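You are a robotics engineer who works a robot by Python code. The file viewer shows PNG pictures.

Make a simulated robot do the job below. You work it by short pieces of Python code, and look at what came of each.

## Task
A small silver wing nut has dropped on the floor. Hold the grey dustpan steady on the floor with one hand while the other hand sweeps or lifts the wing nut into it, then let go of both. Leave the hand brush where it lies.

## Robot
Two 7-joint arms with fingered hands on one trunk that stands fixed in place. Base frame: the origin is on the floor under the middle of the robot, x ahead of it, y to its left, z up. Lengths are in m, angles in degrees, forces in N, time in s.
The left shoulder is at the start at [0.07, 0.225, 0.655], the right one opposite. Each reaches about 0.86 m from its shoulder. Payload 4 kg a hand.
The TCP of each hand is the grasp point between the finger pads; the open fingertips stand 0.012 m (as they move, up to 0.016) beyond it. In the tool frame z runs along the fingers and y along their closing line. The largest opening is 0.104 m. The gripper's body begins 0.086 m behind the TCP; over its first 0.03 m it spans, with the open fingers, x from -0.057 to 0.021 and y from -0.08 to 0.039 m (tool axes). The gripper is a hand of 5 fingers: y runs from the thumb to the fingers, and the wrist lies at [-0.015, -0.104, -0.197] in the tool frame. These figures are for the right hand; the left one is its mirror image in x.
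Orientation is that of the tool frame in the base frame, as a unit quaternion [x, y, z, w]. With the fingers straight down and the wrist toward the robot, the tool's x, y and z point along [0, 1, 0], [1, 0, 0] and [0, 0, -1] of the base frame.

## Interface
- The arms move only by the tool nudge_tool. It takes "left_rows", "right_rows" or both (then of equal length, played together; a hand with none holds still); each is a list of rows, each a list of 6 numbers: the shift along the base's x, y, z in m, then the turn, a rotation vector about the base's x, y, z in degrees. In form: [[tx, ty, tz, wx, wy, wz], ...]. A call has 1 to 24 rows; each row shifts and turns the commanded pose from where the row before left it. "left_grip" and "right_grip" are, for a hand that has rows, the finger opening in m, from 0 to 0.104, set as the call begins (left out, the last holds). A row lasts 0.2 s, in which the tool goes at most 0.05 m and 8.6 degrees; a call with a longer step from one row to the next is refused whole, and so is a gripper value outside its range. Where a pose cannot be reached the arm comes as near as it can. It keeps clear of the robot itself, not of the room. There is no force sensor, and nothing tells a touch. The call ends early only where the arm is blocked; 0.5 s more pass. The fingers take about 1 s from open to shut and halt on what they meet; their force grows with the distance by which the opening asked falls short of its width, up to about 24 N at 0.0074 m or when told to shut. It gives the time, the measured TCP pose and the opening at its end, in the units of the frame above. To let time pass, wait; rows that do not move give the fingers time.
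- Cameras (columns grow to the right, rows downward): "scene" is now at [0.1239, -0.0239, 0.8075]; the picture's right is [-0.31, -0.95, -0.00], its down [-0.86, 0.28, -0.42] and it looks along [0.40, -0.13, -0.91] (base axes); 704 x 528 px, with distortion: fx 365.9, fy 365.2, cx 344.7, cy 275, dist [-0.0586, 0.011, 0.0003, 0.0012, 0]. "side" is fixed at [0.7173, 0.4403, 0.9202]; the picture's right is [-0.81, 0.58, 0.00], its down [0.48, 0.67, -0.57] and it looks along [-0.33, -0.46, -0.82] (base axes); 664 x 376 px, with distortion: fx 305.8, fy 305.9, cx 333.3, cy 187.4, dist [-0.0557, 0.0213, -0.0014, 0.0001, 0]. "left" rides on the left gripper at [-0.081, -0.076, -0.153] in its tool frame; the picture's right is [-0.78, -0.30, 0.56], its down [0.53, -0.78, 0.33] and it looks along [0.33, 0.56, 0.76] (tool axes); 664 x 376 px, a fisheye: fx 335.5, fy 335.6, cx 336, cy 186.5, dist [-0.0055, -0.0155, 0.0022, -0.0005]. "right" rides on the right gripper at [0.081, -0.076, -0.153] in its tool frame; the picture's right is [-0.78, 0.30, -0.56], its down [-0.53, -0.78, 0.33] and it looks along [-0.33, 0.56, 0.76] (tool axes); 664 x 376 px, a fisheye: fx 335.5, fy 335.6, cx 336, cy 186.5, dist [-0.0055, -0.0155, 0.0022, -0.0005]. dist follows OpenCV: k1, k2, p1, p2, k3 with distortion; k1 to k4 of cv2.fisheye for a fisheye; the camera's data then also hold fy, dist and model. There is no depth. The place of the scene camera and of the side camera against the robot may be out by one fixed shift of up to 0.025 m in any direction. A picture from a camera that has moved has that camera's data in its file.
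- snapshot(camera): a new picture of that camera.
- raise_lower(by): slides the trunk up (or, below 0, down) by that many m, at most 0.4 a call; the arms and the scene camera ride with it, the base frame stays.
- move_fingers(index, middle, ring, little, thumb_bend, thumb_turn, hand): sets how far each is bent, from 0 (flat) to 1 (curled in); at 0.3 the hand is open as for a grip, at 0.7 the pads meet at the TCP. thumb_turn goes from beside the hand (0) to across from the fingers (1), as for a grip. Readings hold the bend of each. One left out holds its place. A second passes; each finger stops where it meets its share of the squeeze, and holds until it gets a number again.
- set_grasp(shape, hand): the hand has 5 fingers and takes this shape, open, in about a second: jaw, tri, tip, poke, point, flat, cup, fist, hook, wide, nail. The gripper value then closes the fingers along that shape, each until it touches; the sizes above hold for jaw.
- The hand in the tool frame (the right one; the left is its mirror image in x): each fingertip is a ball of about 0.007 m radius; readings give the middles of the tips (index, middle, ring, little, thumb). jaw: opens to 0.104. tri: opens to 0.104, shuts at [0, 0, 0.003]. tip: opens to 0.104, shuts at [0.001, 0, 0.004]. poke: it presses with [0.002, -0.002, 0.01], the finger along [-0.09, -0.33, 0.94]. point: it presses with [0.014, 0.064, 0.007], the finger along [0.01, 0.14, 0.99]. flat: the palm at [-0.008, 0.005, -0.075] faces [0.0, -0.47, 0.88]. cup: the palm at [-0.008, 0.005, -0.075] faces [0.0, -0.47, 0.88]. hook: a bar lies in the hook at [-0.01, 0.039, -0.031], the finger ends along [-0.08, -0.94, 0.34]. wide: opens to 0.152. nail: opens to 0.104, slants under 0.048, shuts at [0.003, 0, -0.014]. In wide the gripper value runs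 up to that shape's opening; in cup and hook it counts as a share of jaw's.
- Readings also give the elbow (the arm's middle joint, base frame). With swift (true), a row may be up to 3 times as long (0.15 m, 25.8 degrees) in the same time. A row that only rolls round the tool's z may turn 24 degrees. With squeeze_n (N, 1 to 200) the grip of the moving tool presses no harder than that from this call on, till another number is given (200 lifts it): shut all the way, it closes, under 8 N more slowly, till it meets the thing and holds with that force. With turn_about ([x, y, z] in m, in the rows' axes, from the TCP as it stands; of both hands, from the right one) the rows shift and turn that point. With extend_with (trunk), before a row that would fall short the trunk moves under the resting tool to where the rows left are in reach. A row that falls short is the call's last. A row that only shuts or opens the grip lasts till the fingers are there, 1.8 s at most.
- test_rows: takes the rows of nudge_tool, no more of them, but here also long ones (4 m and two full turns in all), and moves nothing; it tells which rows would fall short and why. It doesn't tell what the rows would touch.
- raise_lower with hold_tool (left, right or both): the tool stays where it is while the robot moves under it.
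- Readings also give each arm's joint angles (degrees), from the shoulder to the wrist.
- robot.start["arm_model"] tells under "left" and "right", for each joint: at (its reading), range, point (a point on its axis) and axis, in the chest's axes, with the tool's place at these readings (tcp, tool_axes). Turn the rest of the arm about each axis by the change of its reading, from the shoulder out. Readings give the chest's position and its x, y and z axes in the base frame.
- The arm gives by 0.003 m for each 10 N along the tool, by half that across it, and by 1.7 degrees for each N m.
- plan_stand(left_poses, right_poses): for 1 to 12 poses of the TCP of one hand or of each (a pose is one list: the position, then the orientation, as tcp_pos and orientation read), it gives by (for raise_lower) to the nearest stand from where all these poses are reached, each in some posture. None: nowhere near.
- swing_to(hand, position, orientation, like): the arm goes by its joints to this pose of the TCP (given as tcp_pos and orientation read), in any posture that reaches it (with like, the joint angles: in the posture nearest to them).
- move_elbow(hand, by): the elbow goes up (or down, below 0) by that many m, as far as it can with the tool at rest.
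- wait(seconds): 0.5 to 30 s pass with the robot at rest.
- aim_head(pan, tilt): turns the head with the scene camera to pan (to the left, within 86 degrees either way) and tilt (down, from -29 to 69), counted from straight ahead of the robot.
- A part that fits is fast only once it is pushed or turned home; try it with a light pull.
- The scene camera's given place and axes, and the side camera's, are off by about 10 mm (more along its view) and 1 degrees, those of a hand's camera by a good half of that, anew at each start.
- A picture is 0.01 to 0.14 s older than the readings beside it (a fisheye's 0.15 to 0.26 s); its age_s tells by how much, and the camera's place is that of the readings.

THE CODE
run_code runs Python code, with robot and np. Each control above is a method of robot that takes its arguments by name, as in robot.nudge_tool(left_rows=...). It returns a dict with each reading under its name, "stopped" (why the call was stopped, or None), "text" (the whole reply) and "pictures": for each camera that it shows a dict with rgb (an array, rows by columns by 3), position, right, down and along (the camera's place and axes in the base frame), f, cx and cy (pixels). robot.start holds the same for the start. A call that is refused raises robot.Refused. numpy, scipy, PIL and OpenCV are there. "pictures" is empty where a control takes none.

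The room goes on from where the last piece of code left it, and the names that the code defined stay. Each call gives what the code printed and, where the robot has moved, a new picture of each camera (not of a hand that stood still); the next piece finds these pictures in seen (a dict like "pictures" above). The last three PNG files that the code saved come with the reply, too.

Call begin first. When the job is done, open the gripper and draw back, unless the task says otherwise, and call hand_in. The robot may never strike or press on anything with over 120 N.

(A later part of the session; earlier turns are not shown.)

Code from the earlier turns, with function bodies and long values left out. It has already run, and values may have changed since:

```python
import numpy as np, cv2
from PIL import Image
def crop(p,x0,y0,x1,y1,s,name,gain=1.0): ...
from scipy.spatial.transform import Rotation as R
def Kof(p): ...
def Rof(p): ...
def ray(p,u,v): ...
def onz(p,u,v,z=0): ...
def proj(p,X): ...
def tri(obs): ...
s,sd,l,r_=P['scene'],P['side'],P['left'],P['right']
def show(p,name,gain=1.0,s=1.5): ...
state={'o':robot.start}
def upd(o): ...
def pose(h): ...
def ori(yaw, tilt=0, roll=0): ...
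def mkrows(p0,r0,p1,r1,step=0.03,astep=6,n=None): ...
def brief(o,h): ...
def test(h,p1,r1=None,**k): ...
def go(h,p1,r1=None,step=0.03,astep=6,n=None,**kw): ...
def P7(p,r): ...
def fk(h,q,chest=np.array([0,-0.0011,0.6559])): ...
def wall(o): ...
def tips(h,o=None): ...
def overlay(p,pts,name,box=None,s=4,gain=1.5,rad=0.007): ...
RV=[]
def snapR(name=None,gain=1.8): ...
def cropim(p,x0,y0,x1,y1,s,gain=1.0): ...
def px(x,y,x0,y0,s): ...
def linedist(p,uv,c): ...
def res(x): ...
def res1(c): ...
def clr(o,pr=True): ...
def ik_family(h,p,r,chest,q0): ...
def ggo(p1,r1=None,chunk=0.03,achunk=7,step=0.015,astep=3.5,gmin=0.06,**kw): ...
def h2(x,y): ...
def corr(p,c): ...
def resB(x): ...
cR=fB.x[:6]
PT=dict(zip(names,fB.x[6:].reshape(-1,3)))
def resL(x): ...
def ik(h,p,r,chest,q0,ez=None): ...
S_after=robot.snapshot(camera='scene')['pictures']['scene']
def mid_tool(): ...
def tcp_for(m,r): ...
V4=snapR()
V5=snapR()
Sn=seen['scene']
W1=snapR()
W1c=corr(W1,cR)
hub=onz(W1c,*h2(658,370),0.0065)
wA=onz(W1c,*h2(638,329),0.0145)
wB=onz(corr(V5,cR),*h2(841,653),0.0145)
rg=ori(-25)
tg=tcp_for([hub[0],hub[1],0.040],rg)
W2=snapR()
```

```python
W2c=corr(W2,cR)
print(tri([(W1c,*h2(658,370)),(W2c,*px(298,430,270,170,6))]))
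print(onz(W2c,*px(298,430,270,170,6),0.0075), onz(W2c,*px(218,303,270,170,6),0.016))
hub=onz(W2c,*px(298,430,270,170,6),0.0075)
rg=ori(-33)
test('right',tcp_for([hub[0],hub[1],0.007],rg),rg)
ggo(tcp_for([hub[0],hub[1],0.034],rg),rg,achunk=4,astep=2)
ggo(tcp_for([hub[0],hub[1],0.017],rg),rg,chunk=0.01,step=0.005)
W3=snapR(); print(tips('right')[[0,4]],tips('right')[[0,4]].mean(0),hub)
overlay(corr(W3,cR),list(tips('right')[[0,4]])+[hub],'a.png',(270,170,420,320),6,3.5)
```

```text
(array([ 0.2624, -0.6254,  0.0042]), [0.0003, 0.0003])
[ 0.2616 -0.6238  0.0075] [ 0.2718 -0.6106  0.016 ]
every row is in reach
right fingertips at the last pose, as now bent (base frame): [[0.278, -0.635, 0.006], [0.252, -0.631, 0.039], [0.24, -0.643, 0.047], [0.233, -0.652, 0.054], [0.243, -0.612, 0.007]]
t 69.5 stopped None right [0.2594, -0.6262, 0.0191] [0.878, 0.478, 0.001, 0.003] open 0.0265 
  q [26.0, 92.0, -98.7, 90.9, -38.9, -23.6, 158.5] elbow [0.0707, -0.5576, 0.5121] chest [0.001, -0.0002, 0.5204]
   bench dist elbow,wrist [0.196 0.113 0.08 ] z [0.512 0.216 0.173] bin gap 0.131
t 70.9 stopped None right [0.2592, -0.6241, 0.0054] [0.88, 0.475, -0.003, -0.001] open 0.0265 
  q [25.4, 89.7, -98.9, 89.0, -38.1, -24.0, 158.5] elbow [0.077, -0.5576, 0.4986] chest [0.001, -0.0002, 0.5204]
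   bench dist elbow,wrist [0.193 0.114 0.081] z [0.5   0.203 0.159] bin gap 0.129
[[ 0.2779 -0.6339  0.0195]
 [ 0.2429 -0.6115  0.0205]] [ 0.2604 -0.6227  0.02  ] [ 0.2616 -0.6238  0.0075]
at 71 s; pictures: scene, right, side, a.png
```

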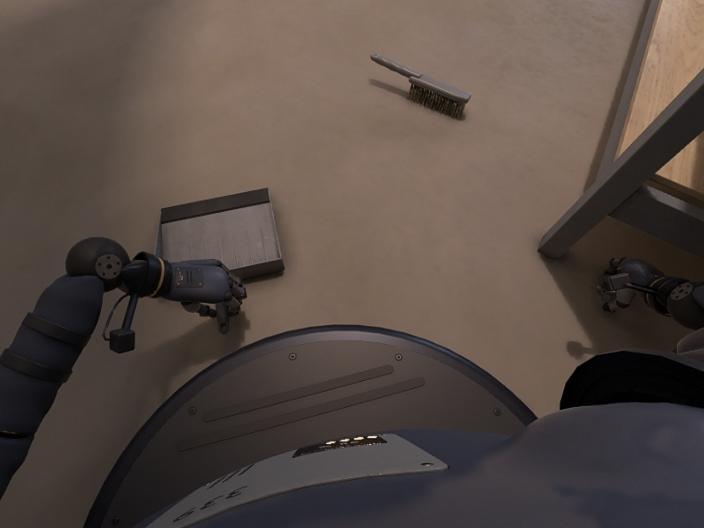

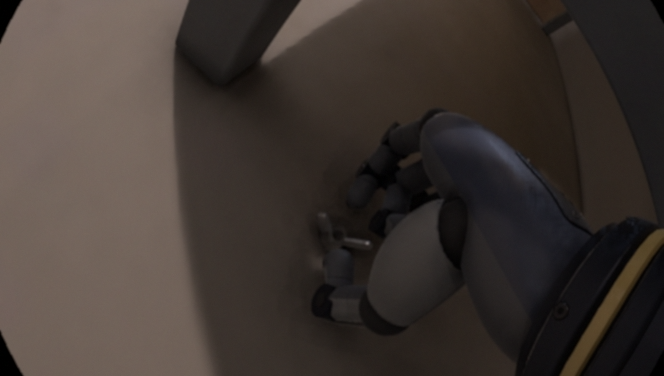

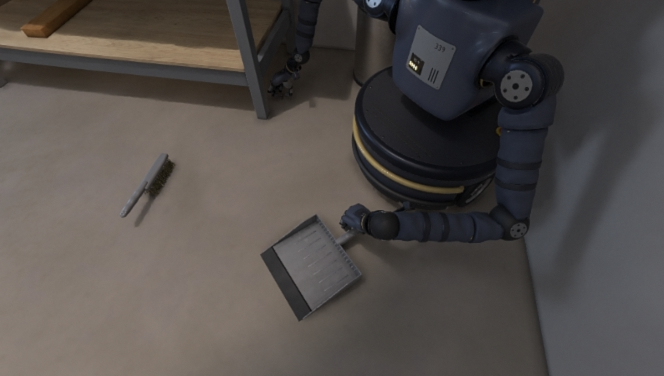

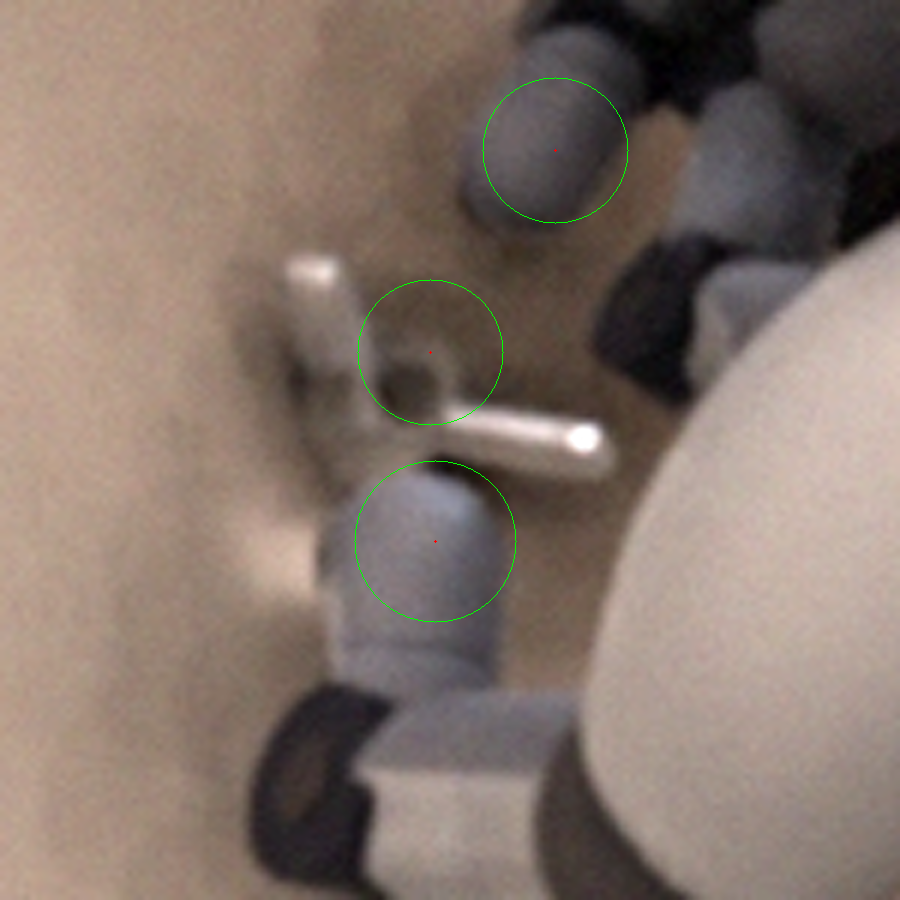

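```python
o=upd(robot.wait(seconds=0.6)); brief(o,'right')
W4=snapR(); W4c=corr(W4,cR); print(tips('right')[[0,4]],tips('right')[[0,4]].mean(0),hub)
overlay(W4c,list(tips('right')[[0,4]])+[hub],'a.png',(270,170,420,320),6,3.5)
print(W3['position'],W4['position'],W3['along'],W4['along'])
for z in (0.005,0.0075,0.01): print(onz(W4c,*px(408,388,270,170,6),z))
print(onz(W4c,*px(312,268,270,170,6),0.016),onz(W4c,*px(590,440,270,170,6),0.016))
```

```text
t 71.5 stopped None right [0.2592, -0.6241, 0.0056] [0.88, 0.475, -0.003, -0.001] open 0.0265 
  q [25.4, 89.7, -98.9, 89.0, -38.0, -24.0, 158.4] elbow [0.077, -0.5576, 0.4986] chest [0.0009, -0.0002, 0.5204]
[[ 0.2779 -0.6339  0.0197]
 [ 0.2429 -0.6115  0.0207]] [ 0.2604 -0.6227  0.0202] [ 0.2616 -0.6238  0.0075]
[ 0.2403 -0.5129  0.1589] [ 0.2403 -0.5128  0.159 ] [ 0.2777 -0.5836 -0.763 ] [ 0.2777 -0.5839 -0.7628]
[ 0.2588 -0.6224  0.005 ]
[ 0.2584 -0.6207  0.0075]
[ 0.258 -0.619  0.01 ]
[ 0.2684 -0.6069  0.016 ] [ 0.2505 -0.6343  0.016 ]
at 72 s; pictures: scene, side, a.png
```

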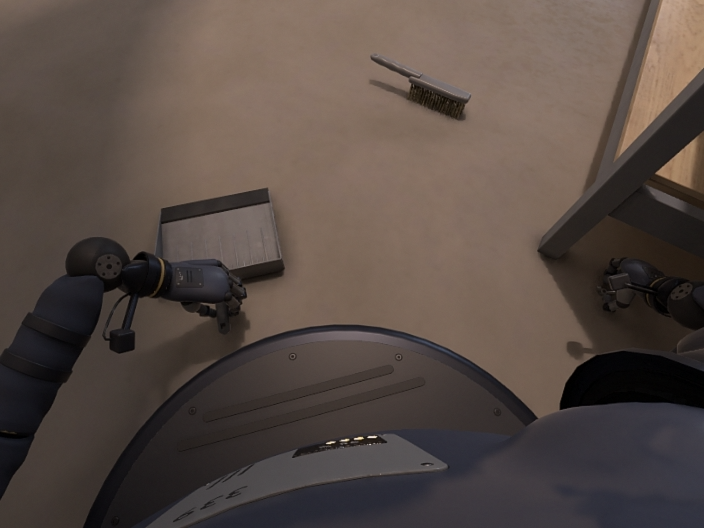

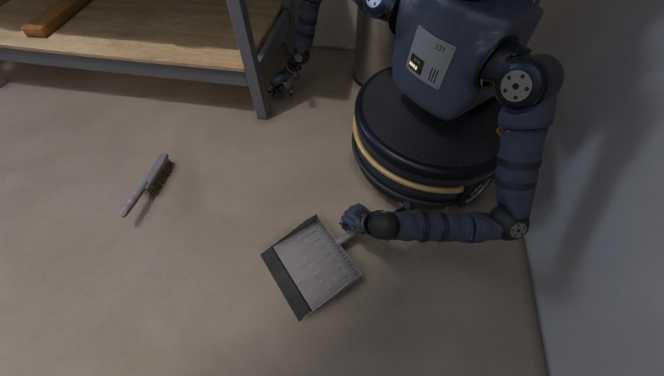

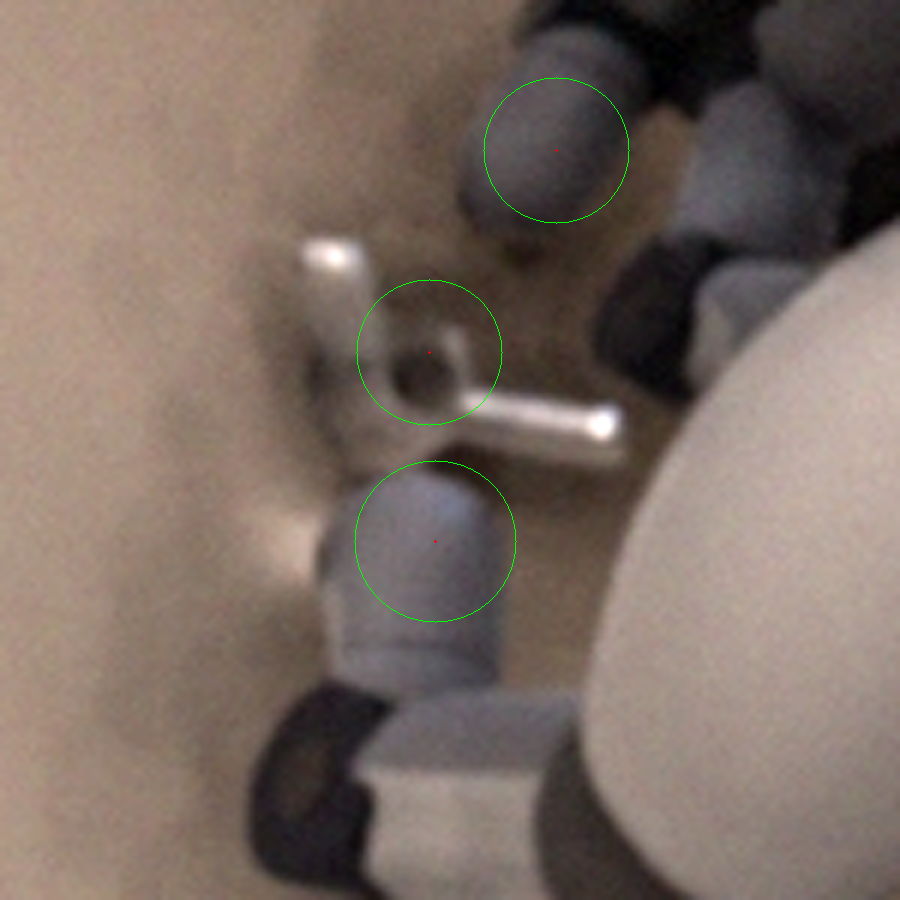

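```python
Ts=[];Rs=[]
for p in RV:
    o=p['o'];r=R.from_quat(o['right_orientation']);t=np.array(o['right_tcp_pos'])
    Ts.append(r.inv().apply(p['position']-t));Rs.append(r.inv()*R.from_matrix(Rof(p)))
print(np.array(Ts))
Tm=np.mean(Ts,0);Rm_=R.concatenate(Rs).mean().as_matrix()
def toolcam(p):
    q=dict(p);q['position']=Tm;q['right'],q['down'],q['along']=Rm_.T;return corr(q,cR)
T4=toolcam(W4)
tt=np.array(state['o']['right_fingertips'])[[0,4]]
for tz in (0.003,0.0056):
    print('hub in tool',onz(T4,*px(422,375,270,170,6),tz-0.007),'wings',onz(T4,*px(332,253,270,170,6),tz-0.016),onz(T4,*px(605,425,270,170,6),tz-0.016))
print(tt,mid_tool())
overlay(T4,list(tt),'a.png',(270,170,420,320),6,3.5)
```

```text
[[ 0.0802 -0.0752 -0.1537]
 [ 0.0804 -0.0748 -0.1528]
 [ 0.0818 -0.0747 -0.1539]
 [ 0.0812 -0.0749 -0.1531]
 [ 0.0815 -0.0765 -0.1538]
 [ 0.0816 -0.0764 -0.1535]
 [ 0.0812 -0.0769 -0.153 ]
 [ 0.0822 -0.0767 -0.1535]
 [ 0.0826 -0.0755 -0.153 ]
 [ 0.0823 -0.0754 -0.1537]
 [ 0.0831 -0.0762 -0.1539]
 [ 0.0809 -0.0741 -0.1551]
 [ 0.0813 -0.0743 -0.1541]
 [ 0.0819 -0.0775 -0.1535]
 [ 0.082  -0.0776 -0.1534]]
hub in tool [ 0.0017  0.0002 -0.004 ] wings [ 0.0184  0.001  -0.013 ] [-0.0136  0.0009 -0.013 ]
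hub in tool [ 0.0004  0.0015 -0.0014] wings [ 0.0173  0.0025 -0.0104] [-0.0153  0.0023 -0.0104]
[[ 0.002   0.021  -0.0142]
 [ 0.0015 -0.0206 -0.015 ]] [ 0.0018  0.0002 -0.0146]
at 72 s; pictures: a.png
```

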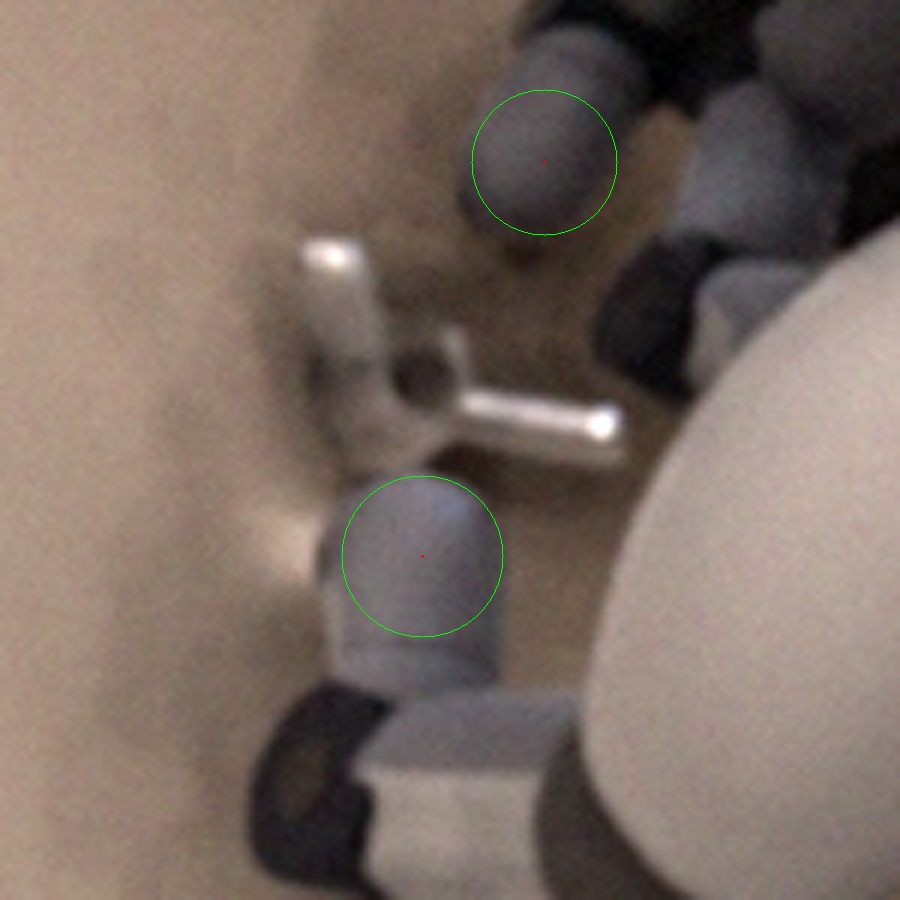

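```python
o=upd(robot.nudge_tool(right_rows=[[0,0,-0.003,0,0,0]]*3+[[0]*6])); brief(o,'right'); print(o['right_fingertips'])
W5=snapR(); a=cropim(W5,270,170,420,320,5,3.5)
o=upd(robot.nudge_tool(right_rows=[[0,0,-0.0015,0,0,0]]*2+[[0]*6])); brief(o,'right'); print(o['right_fingertips'])
W6=snapR(); b=cropim(W6,270,170,420,320,5,3.5)
Image.fromarray(np.hstack([a,b])).save('a.png')
```

```text
t 72.4 stopped None right [0.2586, -0.624, -0.0055] [0.88, 0.475, -0.003, -0.001] open 0.0265 
  q [24.7, 87.9, -99.2, 87.0, -39.7, -24.4, 160.6] elbow [0.0826, -0.5558, 0.4899] chest [0.001, -0.0002, 0.5204]
[[0.002, 0.021, -0.0142], [-0.0081, -0.004, -0.0469], [-0.0256, -0.0069, -0.0545], [-0.0369, -0.0077, -0.0624], [0.0015, -0.0206, -0.015]]
t 73.1 stopped None right [0.2606, -0.6254, -0.0066] [0.88, 0.475, -0.002, 0.0] open 0.0268 
  q [24.7, 87.5, -99.1, 86.5, -39.9, -24.4, 160.9] elbow [0.081, -0.5547, 0.4832] chest [0.0009, 0.0, 0.5205]
[[0.0022, 0.0199, -0.0143], [-0.0081, -0.004, -0.0469], [-0.0256, -0.0069, -0.0545], [-0.0369, -0.0077, -0.0624], [0.0015, -0.0206, -0.015]]
at 73 s; pictures: scene, right, side, a.png
```

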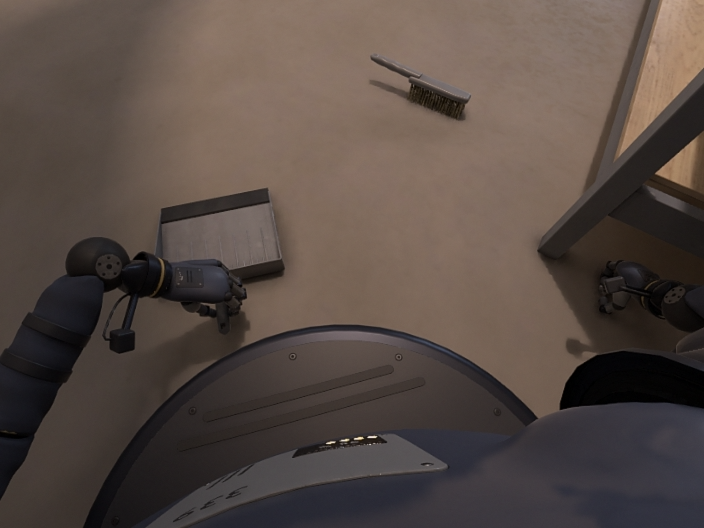

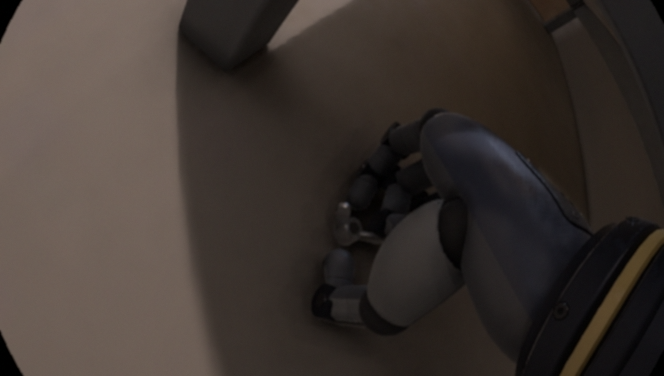

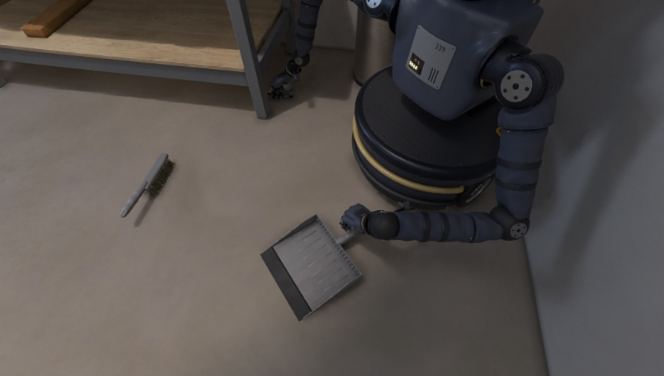

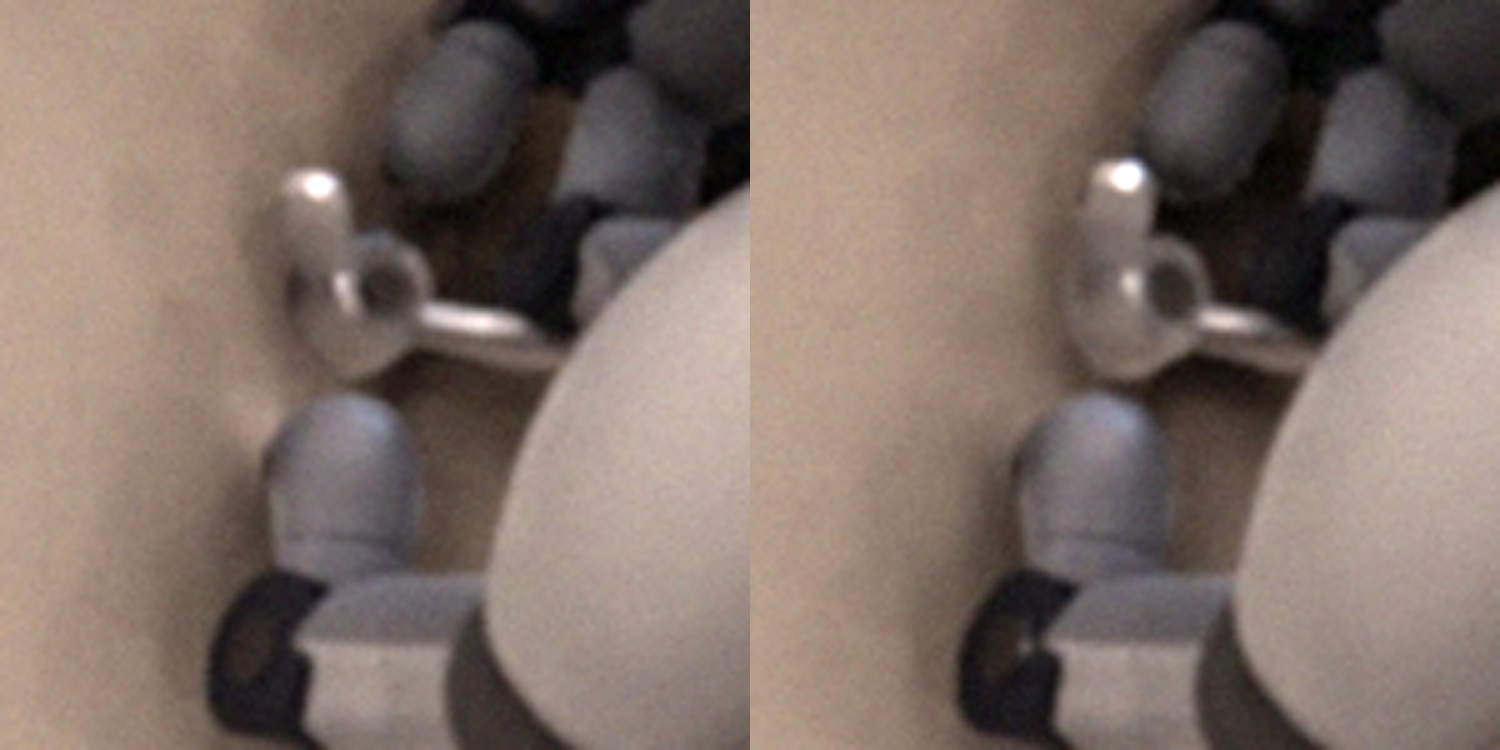

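```python
o=upd(robot.nudge_tool(right_rows=[[0]*6],right_grip=0.0,squeeze_n=5)); brief(o,'right'); print(o['right_fingertips'])
o=upd(robot.wait(seconds=0.5)); print(o['right_opening'],o['right_fingertips'])
W7=snapR(); a=cropim(W7,270,170,420,320,5,3.5)
o=upd(robot.nudge_tool(right_rows=[[0,0,0.004,0,0,0]]+[[0,0,0.008,0,0,0]]*3+[[0]*6])); brief(o,'right'); print(o['right_fingertips']); clr(o)
W8=snapR(); b=cropim(W8,270,170,420,320,5,3.5)
Image.fromarray(np.hstack([a,b])).save('a.png'); brief(o,'left')
```

```text
t 73.8 stopped None right [0.2613, -0.625, -0.0065] [0.881, 0.474, -0.002, 0.001] open 0.0184 
  q [24.7, 87.5, -99.0, 86.4, -39.8, -24.4, 160.8] elbow [0.0814, -0.5546, 0.4884] chest [0.0009, 0.0, 0.5204]
[[0.0027, 0.0147, -0.0142], [-0.0081, -0.004, -0.0469], [-0.0256, -0.0069, -0.0545], [-0.0369, -0.0077, -0.0624], [0.0026, -0.0168, -0.015]]
0.0099 [[0.0034, 0.0113, -0.0133], [-0.0081, -0.004, -0.0469], [-0.0256, -0.0069, -0.0545], [-0.036, -0.0076, -0.0622], [0.0019, -0.014, -0.0144]]
t 75.8 stopped None right [0.259, -0.6239, 0.0202] [0.88, 0.474, -0.001, -0.001] open 0.008 
  q [25.4, 92.2, -97.8, 91.5, -36.3, -23.4, 156.2] elbow [0.07, -0.557, 0.5139] chest [0.001, -0.0002, 0.5204]
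[[0.0032, 0.0107, -0.0135], [-0.0097, -0.0031, -0.0565], [-0.025, -0.0048, -0.0643], [-0.0375, -0.006, -0.069], [0.0031, -0.0137, -0.0148]]
   bench dist elbow,wrist [0.197 0.114 0.081] z [0.513 0.218 0.174] bin gap 0.132
t 75.8 stopped None left [0.3925, 0.117, 0.0548] [1.0, -0.015, -0.003, 0.001] open 0.0159 
  q [13.1, 31.9, -33.7, 101.7, 65.6, -74.6, -60.0] elbow [0.15, 0.3881, 0.2441] chest [0.001, -0.0002, 0.5204]
at 76 s; pictures: scene, right, side, a.png
```

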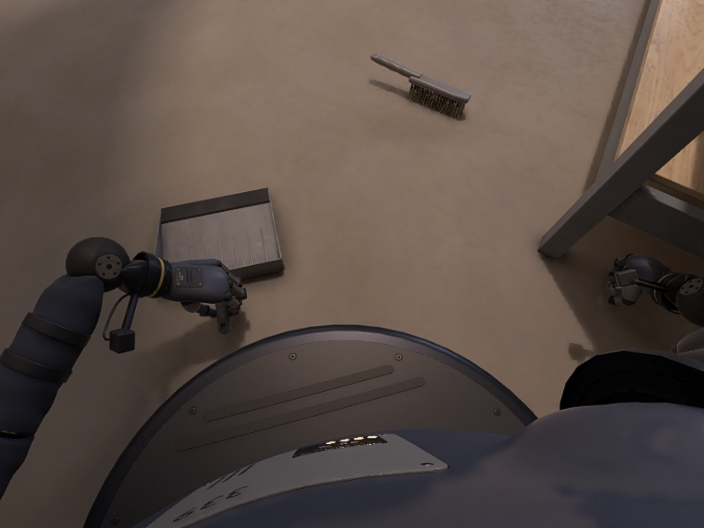

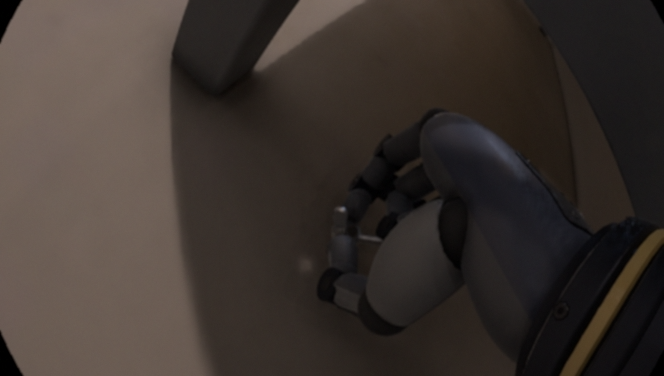

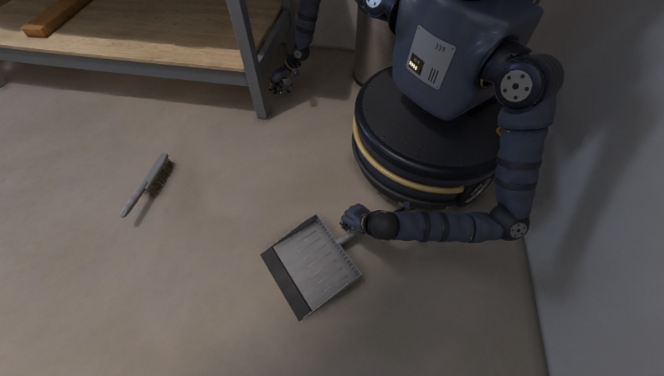

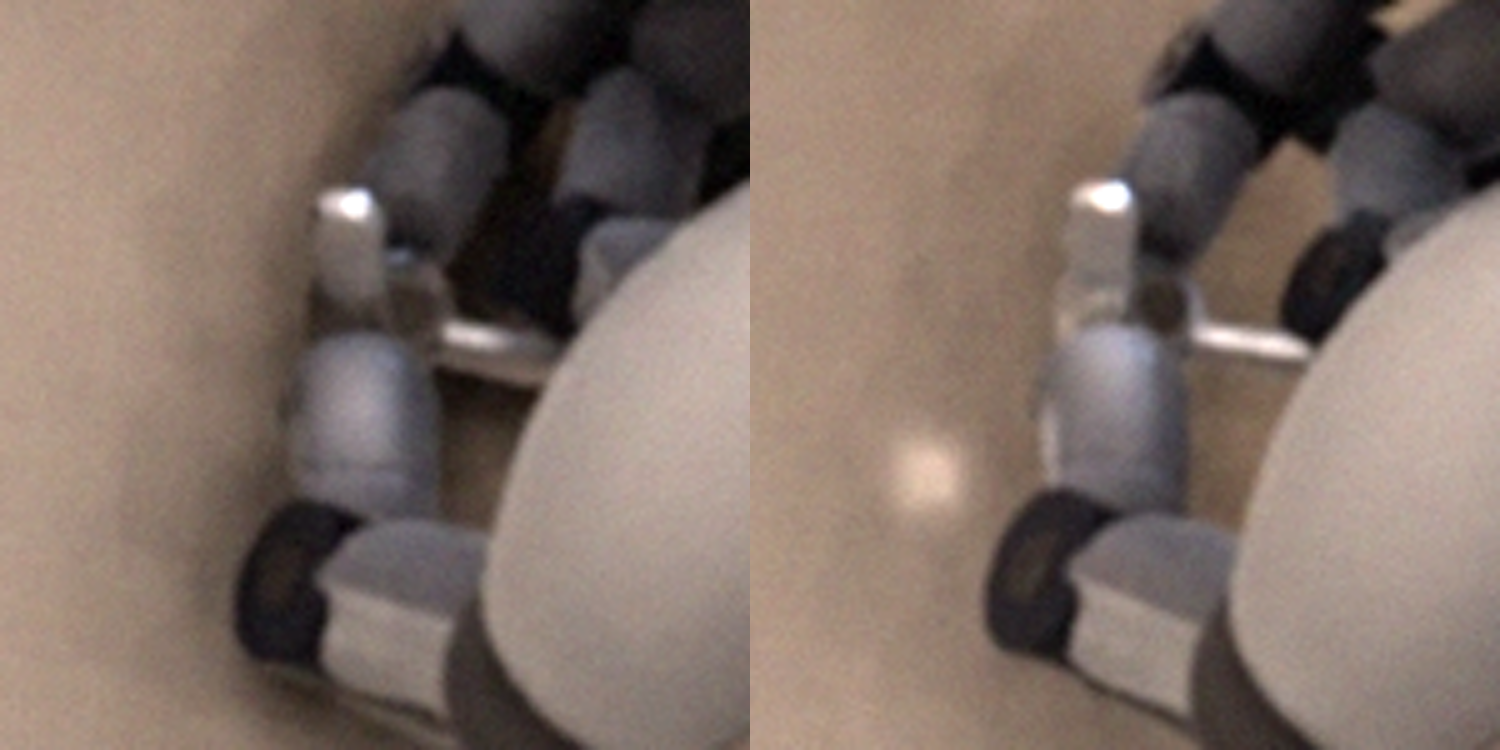

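```python
ok=ggo([0.24,-0.56,0.035],ori(-33),chunk=0.035,step=0.012)
if ok: ok=ggo([0.32,-0.45,0.05],ori(-28),chunk=0.04,step=0.014)
if ok: ok=ggo([0.44,-0.33,0.06],ori(-8),chunk=0.04,step=0.014)
W9=snapR(); crop(W9,270,170,420,320,5,'a.png',2.2); brief(state['o'],'left')
```

```text
t 78.0 stopped None right [0.2388, -0.5602, 0.0353] [0.878, 0.479, 0.0, -0.003] open 0.008 
  q [23.2, 95.6, -98.1, 106.4, -30.2, -33.9, 148.1] elbow [0.0592, -0.5549, 0.5305] chest [0.001, -0.0002, 0.5204]
   bench dist elbow,wrist [0.202 0.172 0.14 ] z [0.531 0.234 0.189] bin gap 0.136
t 82.1 stopped None right [0.3203, -0.45, 0.0502] [0.857, 0.515, -0.001, 0.002] open 0.0081 
  q [27.6, 87.3, -88.5, 118.1, -5.9, -47.6, 118.2] elbow [0.0862, -0.5515, 0.4894] chest [0.0009, -0.0001, 0.5204]
   bench dist elbow,wrist [0.186 0.191 0.159] z [0.489 0.248 0.204] bin gap 0.133
t 87.2 stopped None right [0.4409, -0.3303, 0.0606] [0.753, 0.658, -0.003, 0.002] open 0.0082 
  q [42.8, 69.7, -86.7, 112.9, 12.1, -49.1, 86.1] elbow [0.1591, -0.5251, 0.4213] chest [0.001, 0.0003, 0.5178]
   bench dist elbow,wrist [0.152 0.168 0.142] z [0.421 0.257 0.213] bin gap 0.181
t 87.2 stopped None left [0.3925, 0.117, 0.0548] [1.0, -0.015, -0.003, 0.001] open 0.0159 
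  q [13.1, 32.0, -33.7, 101.9, 65.6, -74.7, -59.8] elbow [0.1519, 0.3916, 0.2424] chest [0.001, 0.0003, 0.5178]
at 87 s; pictures: scene, right, side, a.png
```

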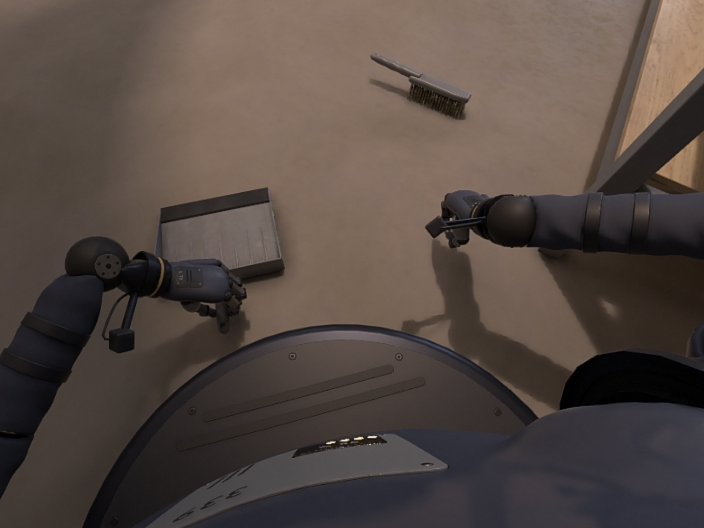

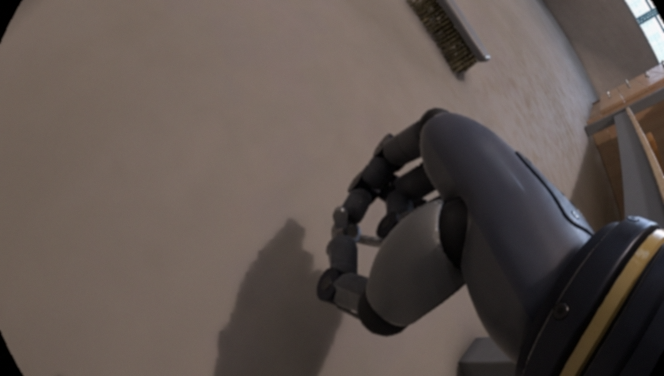

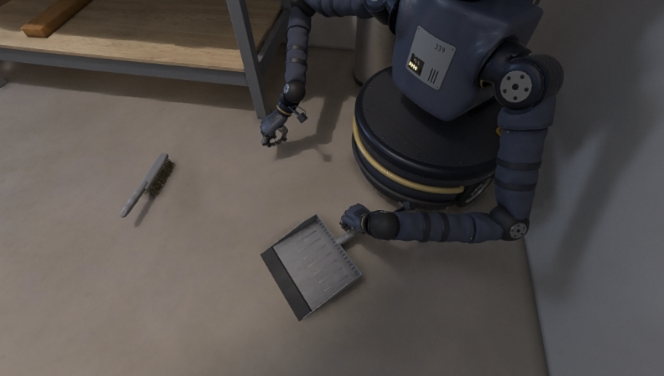

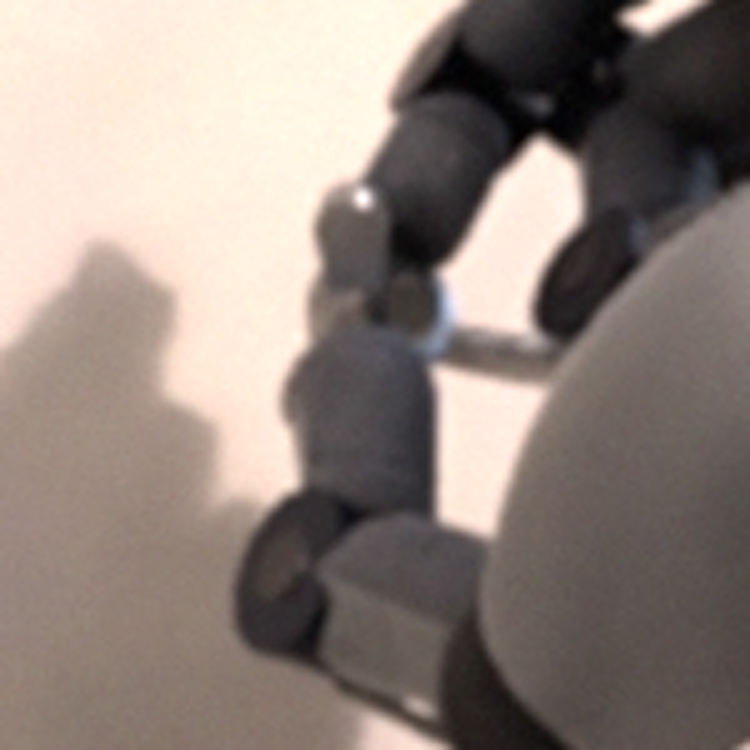

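```python
ok=ggo([0.55,-0.12,0.085],ori(35),chunk=0.045,step=0.015)
brief(state['o'],'left')
def testpath(h,wps):
    p0,r0=pose(h); rows=[]
    for p,r in wps:
        rows+=mkrows(p0,r0,p,r,0.04,8); p0,r0=np.array(p),r
    print(len(rows),robot.test_rows(**{h+'_rows':rows})['text'])
for yaw,t in((60,0),(55,0),(60,5)):
    testpath('right',[([0.578,0.07,0.08],ori(yaw,t)),([0.578,0.07,-0.003],ori(yaw,t))])
```

```text
t 94.3 stopped None right [0.5494, -0.1188, 0.0838] [0.463, 0.886, 0.0, 0.001] open 0.0082 
  q [64.4, 40.5, -97.1, 93.5, 43.4, -36.2, 39.2] elbow [0.3054, -0.4225, 0.4026] chest [-0.0001, -0.0001, 0.5184]
   bench dist elbow,wrist [0.123 0.172 0.166] z [0.402 0.281 0.237] bin gap 0.32
t 94.3 stopped None left [0.3925, 0.1171, 0.0552] [1.0, -0.014, -0.004, 0.0] open 0.0169 
  q [13.1, 32.0, -33.7, 102.0, 65.6, -74.7, -59.8] elbow [0.1536, 0.3915, 0.2458] chest [-0.0001, -0.0001, 0.5184]
8 every row is in reach
right fingertips at the last pose, as now bent (base frame): [[0.58, 0.079, 0.012], [0.584, 0.062, 0.054], [0.597, 0.052, 0.061], [0.607, 0.045, 0.066], [0.568, 0.058, 0.012]]
8 every row is in reach
right fingertips at the last pose, as now bent (base frame): [[0.581, 0.079, 0.012], [0.583, 0.061, 0.054], [0.595, 0.05, 0.061], [0.605, 0.043, 0.066], [0.567, 0.059, 0.012]]
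8 every row is in reach
right fingertips at the last pose, as now bent (base frame): [[0.579, 0.078, 0.012], [0.581, 0.057, 0.054], [0.594, 0.047, 0.061], [0.604, 0.04, 0.066], [0.567, 0.057, 0.011]]
at 94 s; pictures: scene, right, side
```

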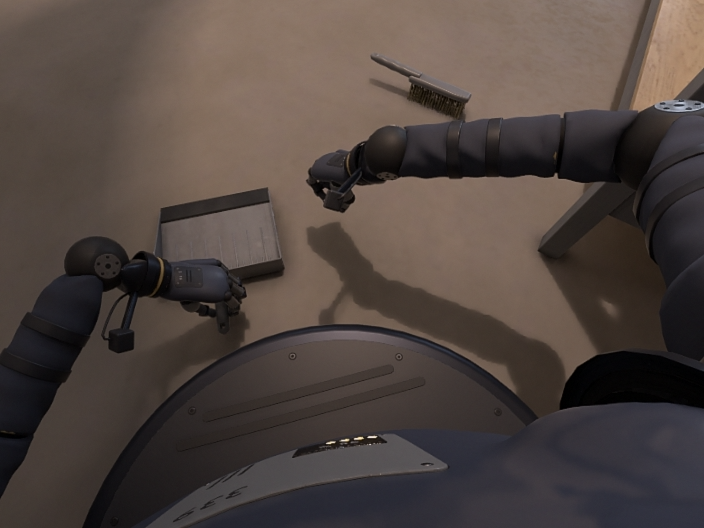

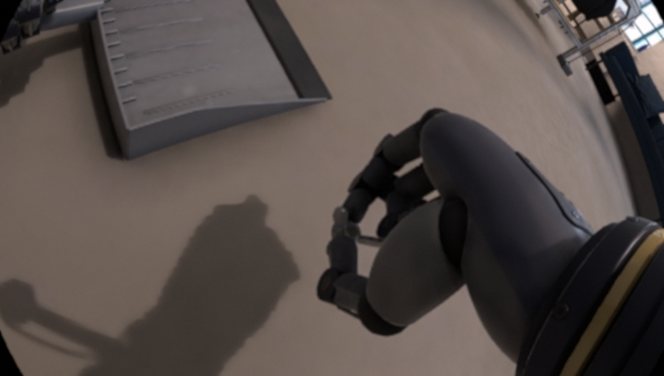

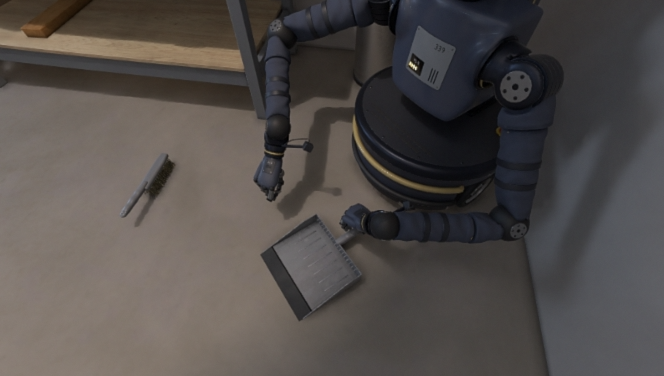

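```python
rp=ori(67,3)
testpath('right',[([0.578,0.08,0.075],rp),([0.578,0.08,-0.004],rp)])
ok=ggo([0.572,-0.02,0.085],ori(60,2),chunk=0.04,step=0.014)
if ok: ok=ggo([0.578,0.08,0.07],rp,chunk=0.035,step=0.012)
brief(state['o'],'left')
X1=snapR(); show(X1,'a.png',1.8,2)
crop(robot.snapshot(camera='scene')['pictures']['scene'],130,140,370,350,4,'b.png',1.8)
```

```text
8 every row is in reach
right fingertips at the last pose, as now bent (base frame): [[0.579, 0.088, 0.011], [0.584, 0.069, 0.053], [0.598, 0.061, 0.06], [0.608, 0.055, 0.065], [0.569, 0.066, 0.011]]
t 97.4 stopped None right [0.5705, -0.0186, 0.0858] [0.257, 0.966, 0.02, 0.005] open 0.0082 
  q [72.0, 24.5, -106.3, 76.4, 83.2, -24.4, -6.9] elbow [0.361, -0.3442, 0.4219] chest [-0.0002, -0.0005, 0.5203]
   bench dist elbow,wrist [0.141 0.179 0.188] z [0.42  0.278 0.236] bin gap 0.385
t 100.5 stopped None right [0.5777, 0.0802, 0.07] [0.199, 0.98, 0.026, 0.006] open 0.0082 
  q [67.6, 8.8, -101.4, 60.1, 91.7, -27.8, -21.4] elbow [0.3726, -0.2534, 0.3896] chest [0.0004, -0.0007, 0.5177]
   bench dist elbow,wrist [0.194 0.23  0.244] z [0.389 0.262 0.22 ] bin gap 0.421
t 100.5 stopped None left [0.3926, 0.1171, 0.0552] [1.0, -0.015, -0.004, 0.001] open 0.0169 
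  q [13.2, 32.0, -33.7, 102.1, 65.7, -74.8, -59.7] elbow [0.1498, 0.3892, 0.2443] chest [0.0004, -0.0007, 0.5177]
at 100 s; pictures: scene, right, side, a.png, b.png
```

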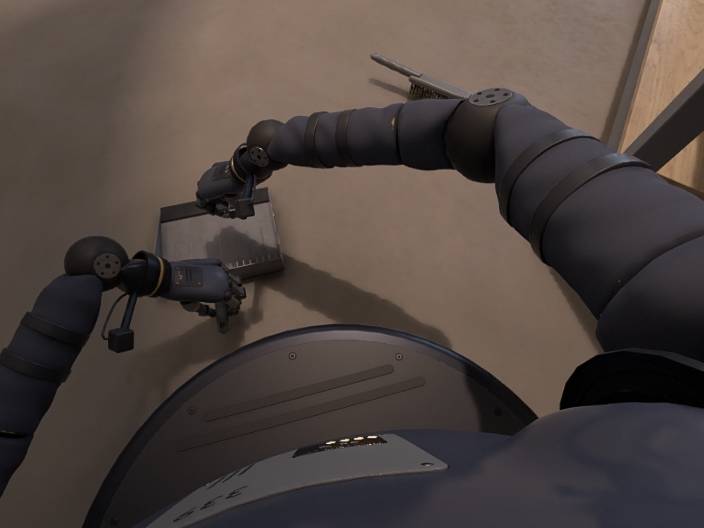

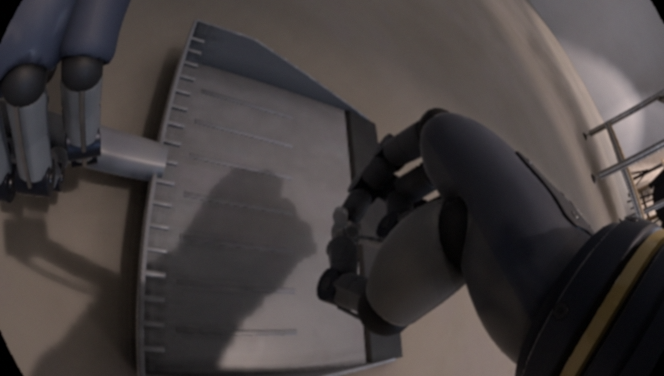

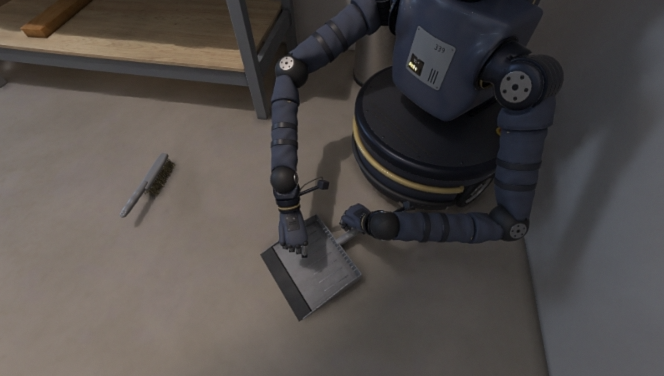

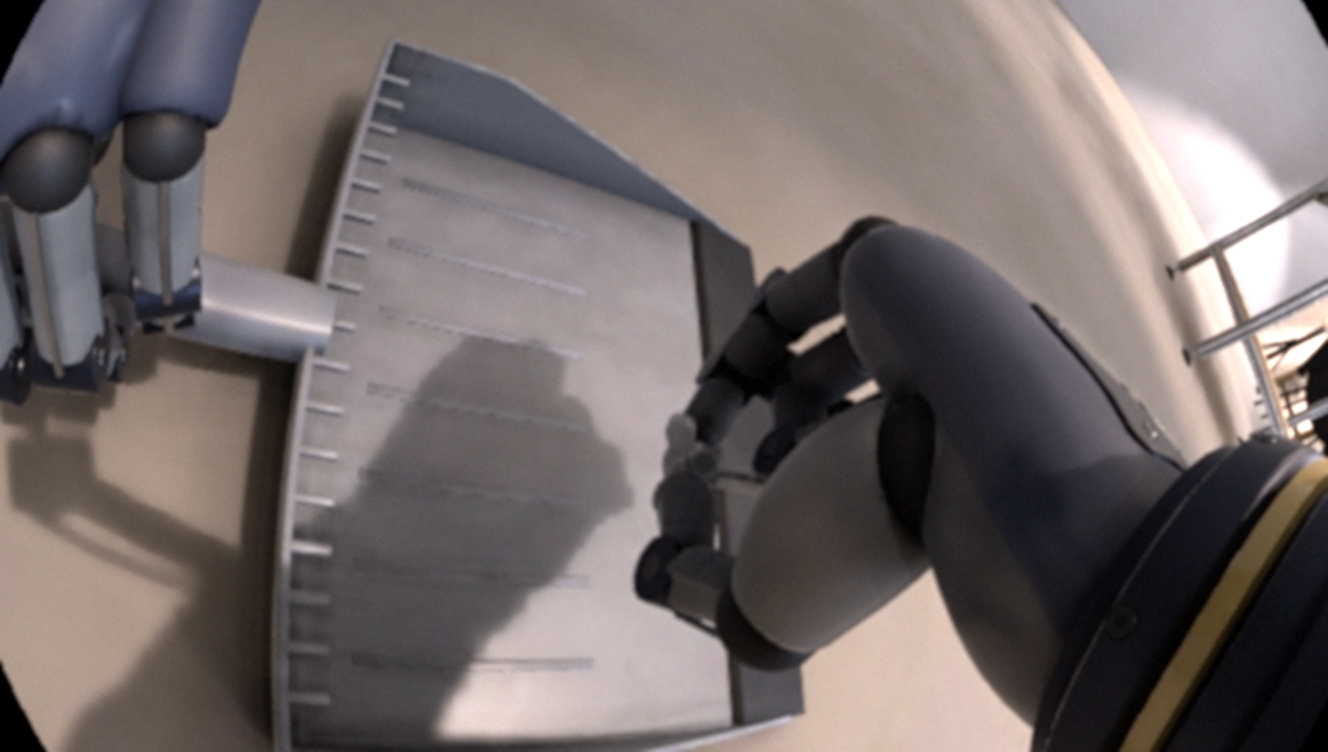

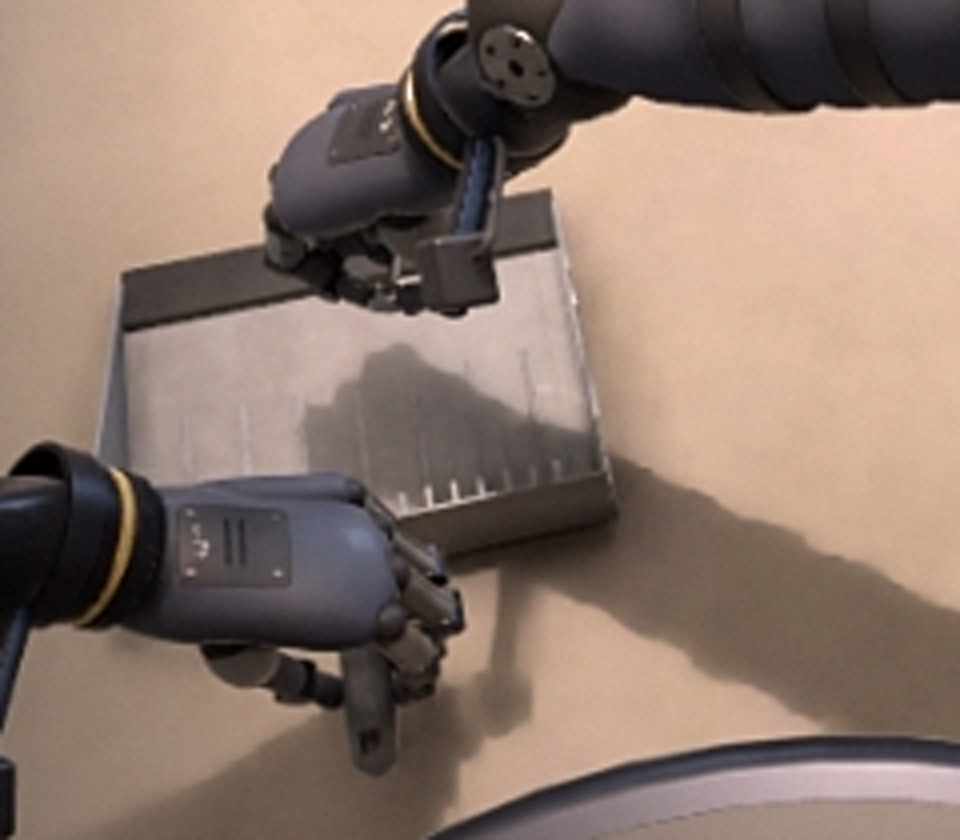

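```python
ok=ggo([0.572,0.082,0.02],rp,chunk=0.02,step=0.008)
if ok: ok=ggo([0.572,0.082,0.001],rp,chunk=0.01,step=0.004)
o=upd(robot.wait(seconds=0.5)); brief(o,'left'); brief(o,'right'); print(tips('right')[[0,4]], o['left_fingertips'])
X2=snapR(); show(X2,'a.png',1.8,2)
sd3=robot.snapshot(camera='side')['pictures']['side']
Image.fromarray(np.hstack([cropim(sd,250,180,390,330,5,1.6),cropim(sd3,250,180,390,330,5,1.6)])).save('b.png')
show(robot.snapshot(camera='left')['pictures']['left'],'c.png',1.8,2)
```

```text
t 103.6 stopped None right [0.5706, 0.0804, 0.0181] [0.199, 0.98, 0.026, 0.006] open 0.0082 
  q [61.1, 5.4, -100.1, 51.3, 95.6, -25.3, -31.4] elbow [0.3577, -0.2367, 0.3582] chest [0.0004, -0.0007, 0.5182]
   bench dist elbow,wrist [0.219 0.236 0.249] z [0.356 0.209 0.167] bin gap 0.414
t 105.5 stopped None right [0.5739, 0.0827, 0.0026] [0.199, 0.98, 0.026, 0.006] open 0.0082 
  q [58.3, 3.0, -97.1, 45.5, 98.1, -26.1, -38.1] elbow [0.3523, -0.2229, 0.3436] chest [0.0004, -0.0007, 0.5182]
   bench dist elbow,wrist [0.234 0.235 0.248] z [0.343 0.194 0.152] bin gap 0.412
t 106.0 stopped None left [0.3926, 0.1171, 0.0552] [1.0, -0.015, -0.004, 0.001] open 0.0171 
  q [13.2, 32.0, -33.7, 102.0, 65.6, -74.8, -59.7] elbow [0.1511, 0.3911, 0.245] chest [0.0004, -0.0007, 0.5182]
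t 106.0 stopped None right [0.5738, 0.0825, 0.0025] [0.199, 0.98, 0.026, 0.006] open 0.0082 
  q [58.3, 3.0, -97.2, 45.6, 98.0, -26.1, -38.0] elbow [0.3523, -0.2229, 0.3436] chest [0.0004, -0.0007, 0.5182]
[[0.5747 0.0929 0.0165]
 [0.5653 0.0704 0.0165]] [[-0.0061, 0.0151, 0.0042], [0.011, 0.0154, 0.0046], [0.0275, 0.015, -0.0002], [0.0432, 0.0121, -0.0117], [0.0002, -0.0169, 0.0025]]
at 106 s; pictures: scene, right, side, a.png, b.png, c.png
```

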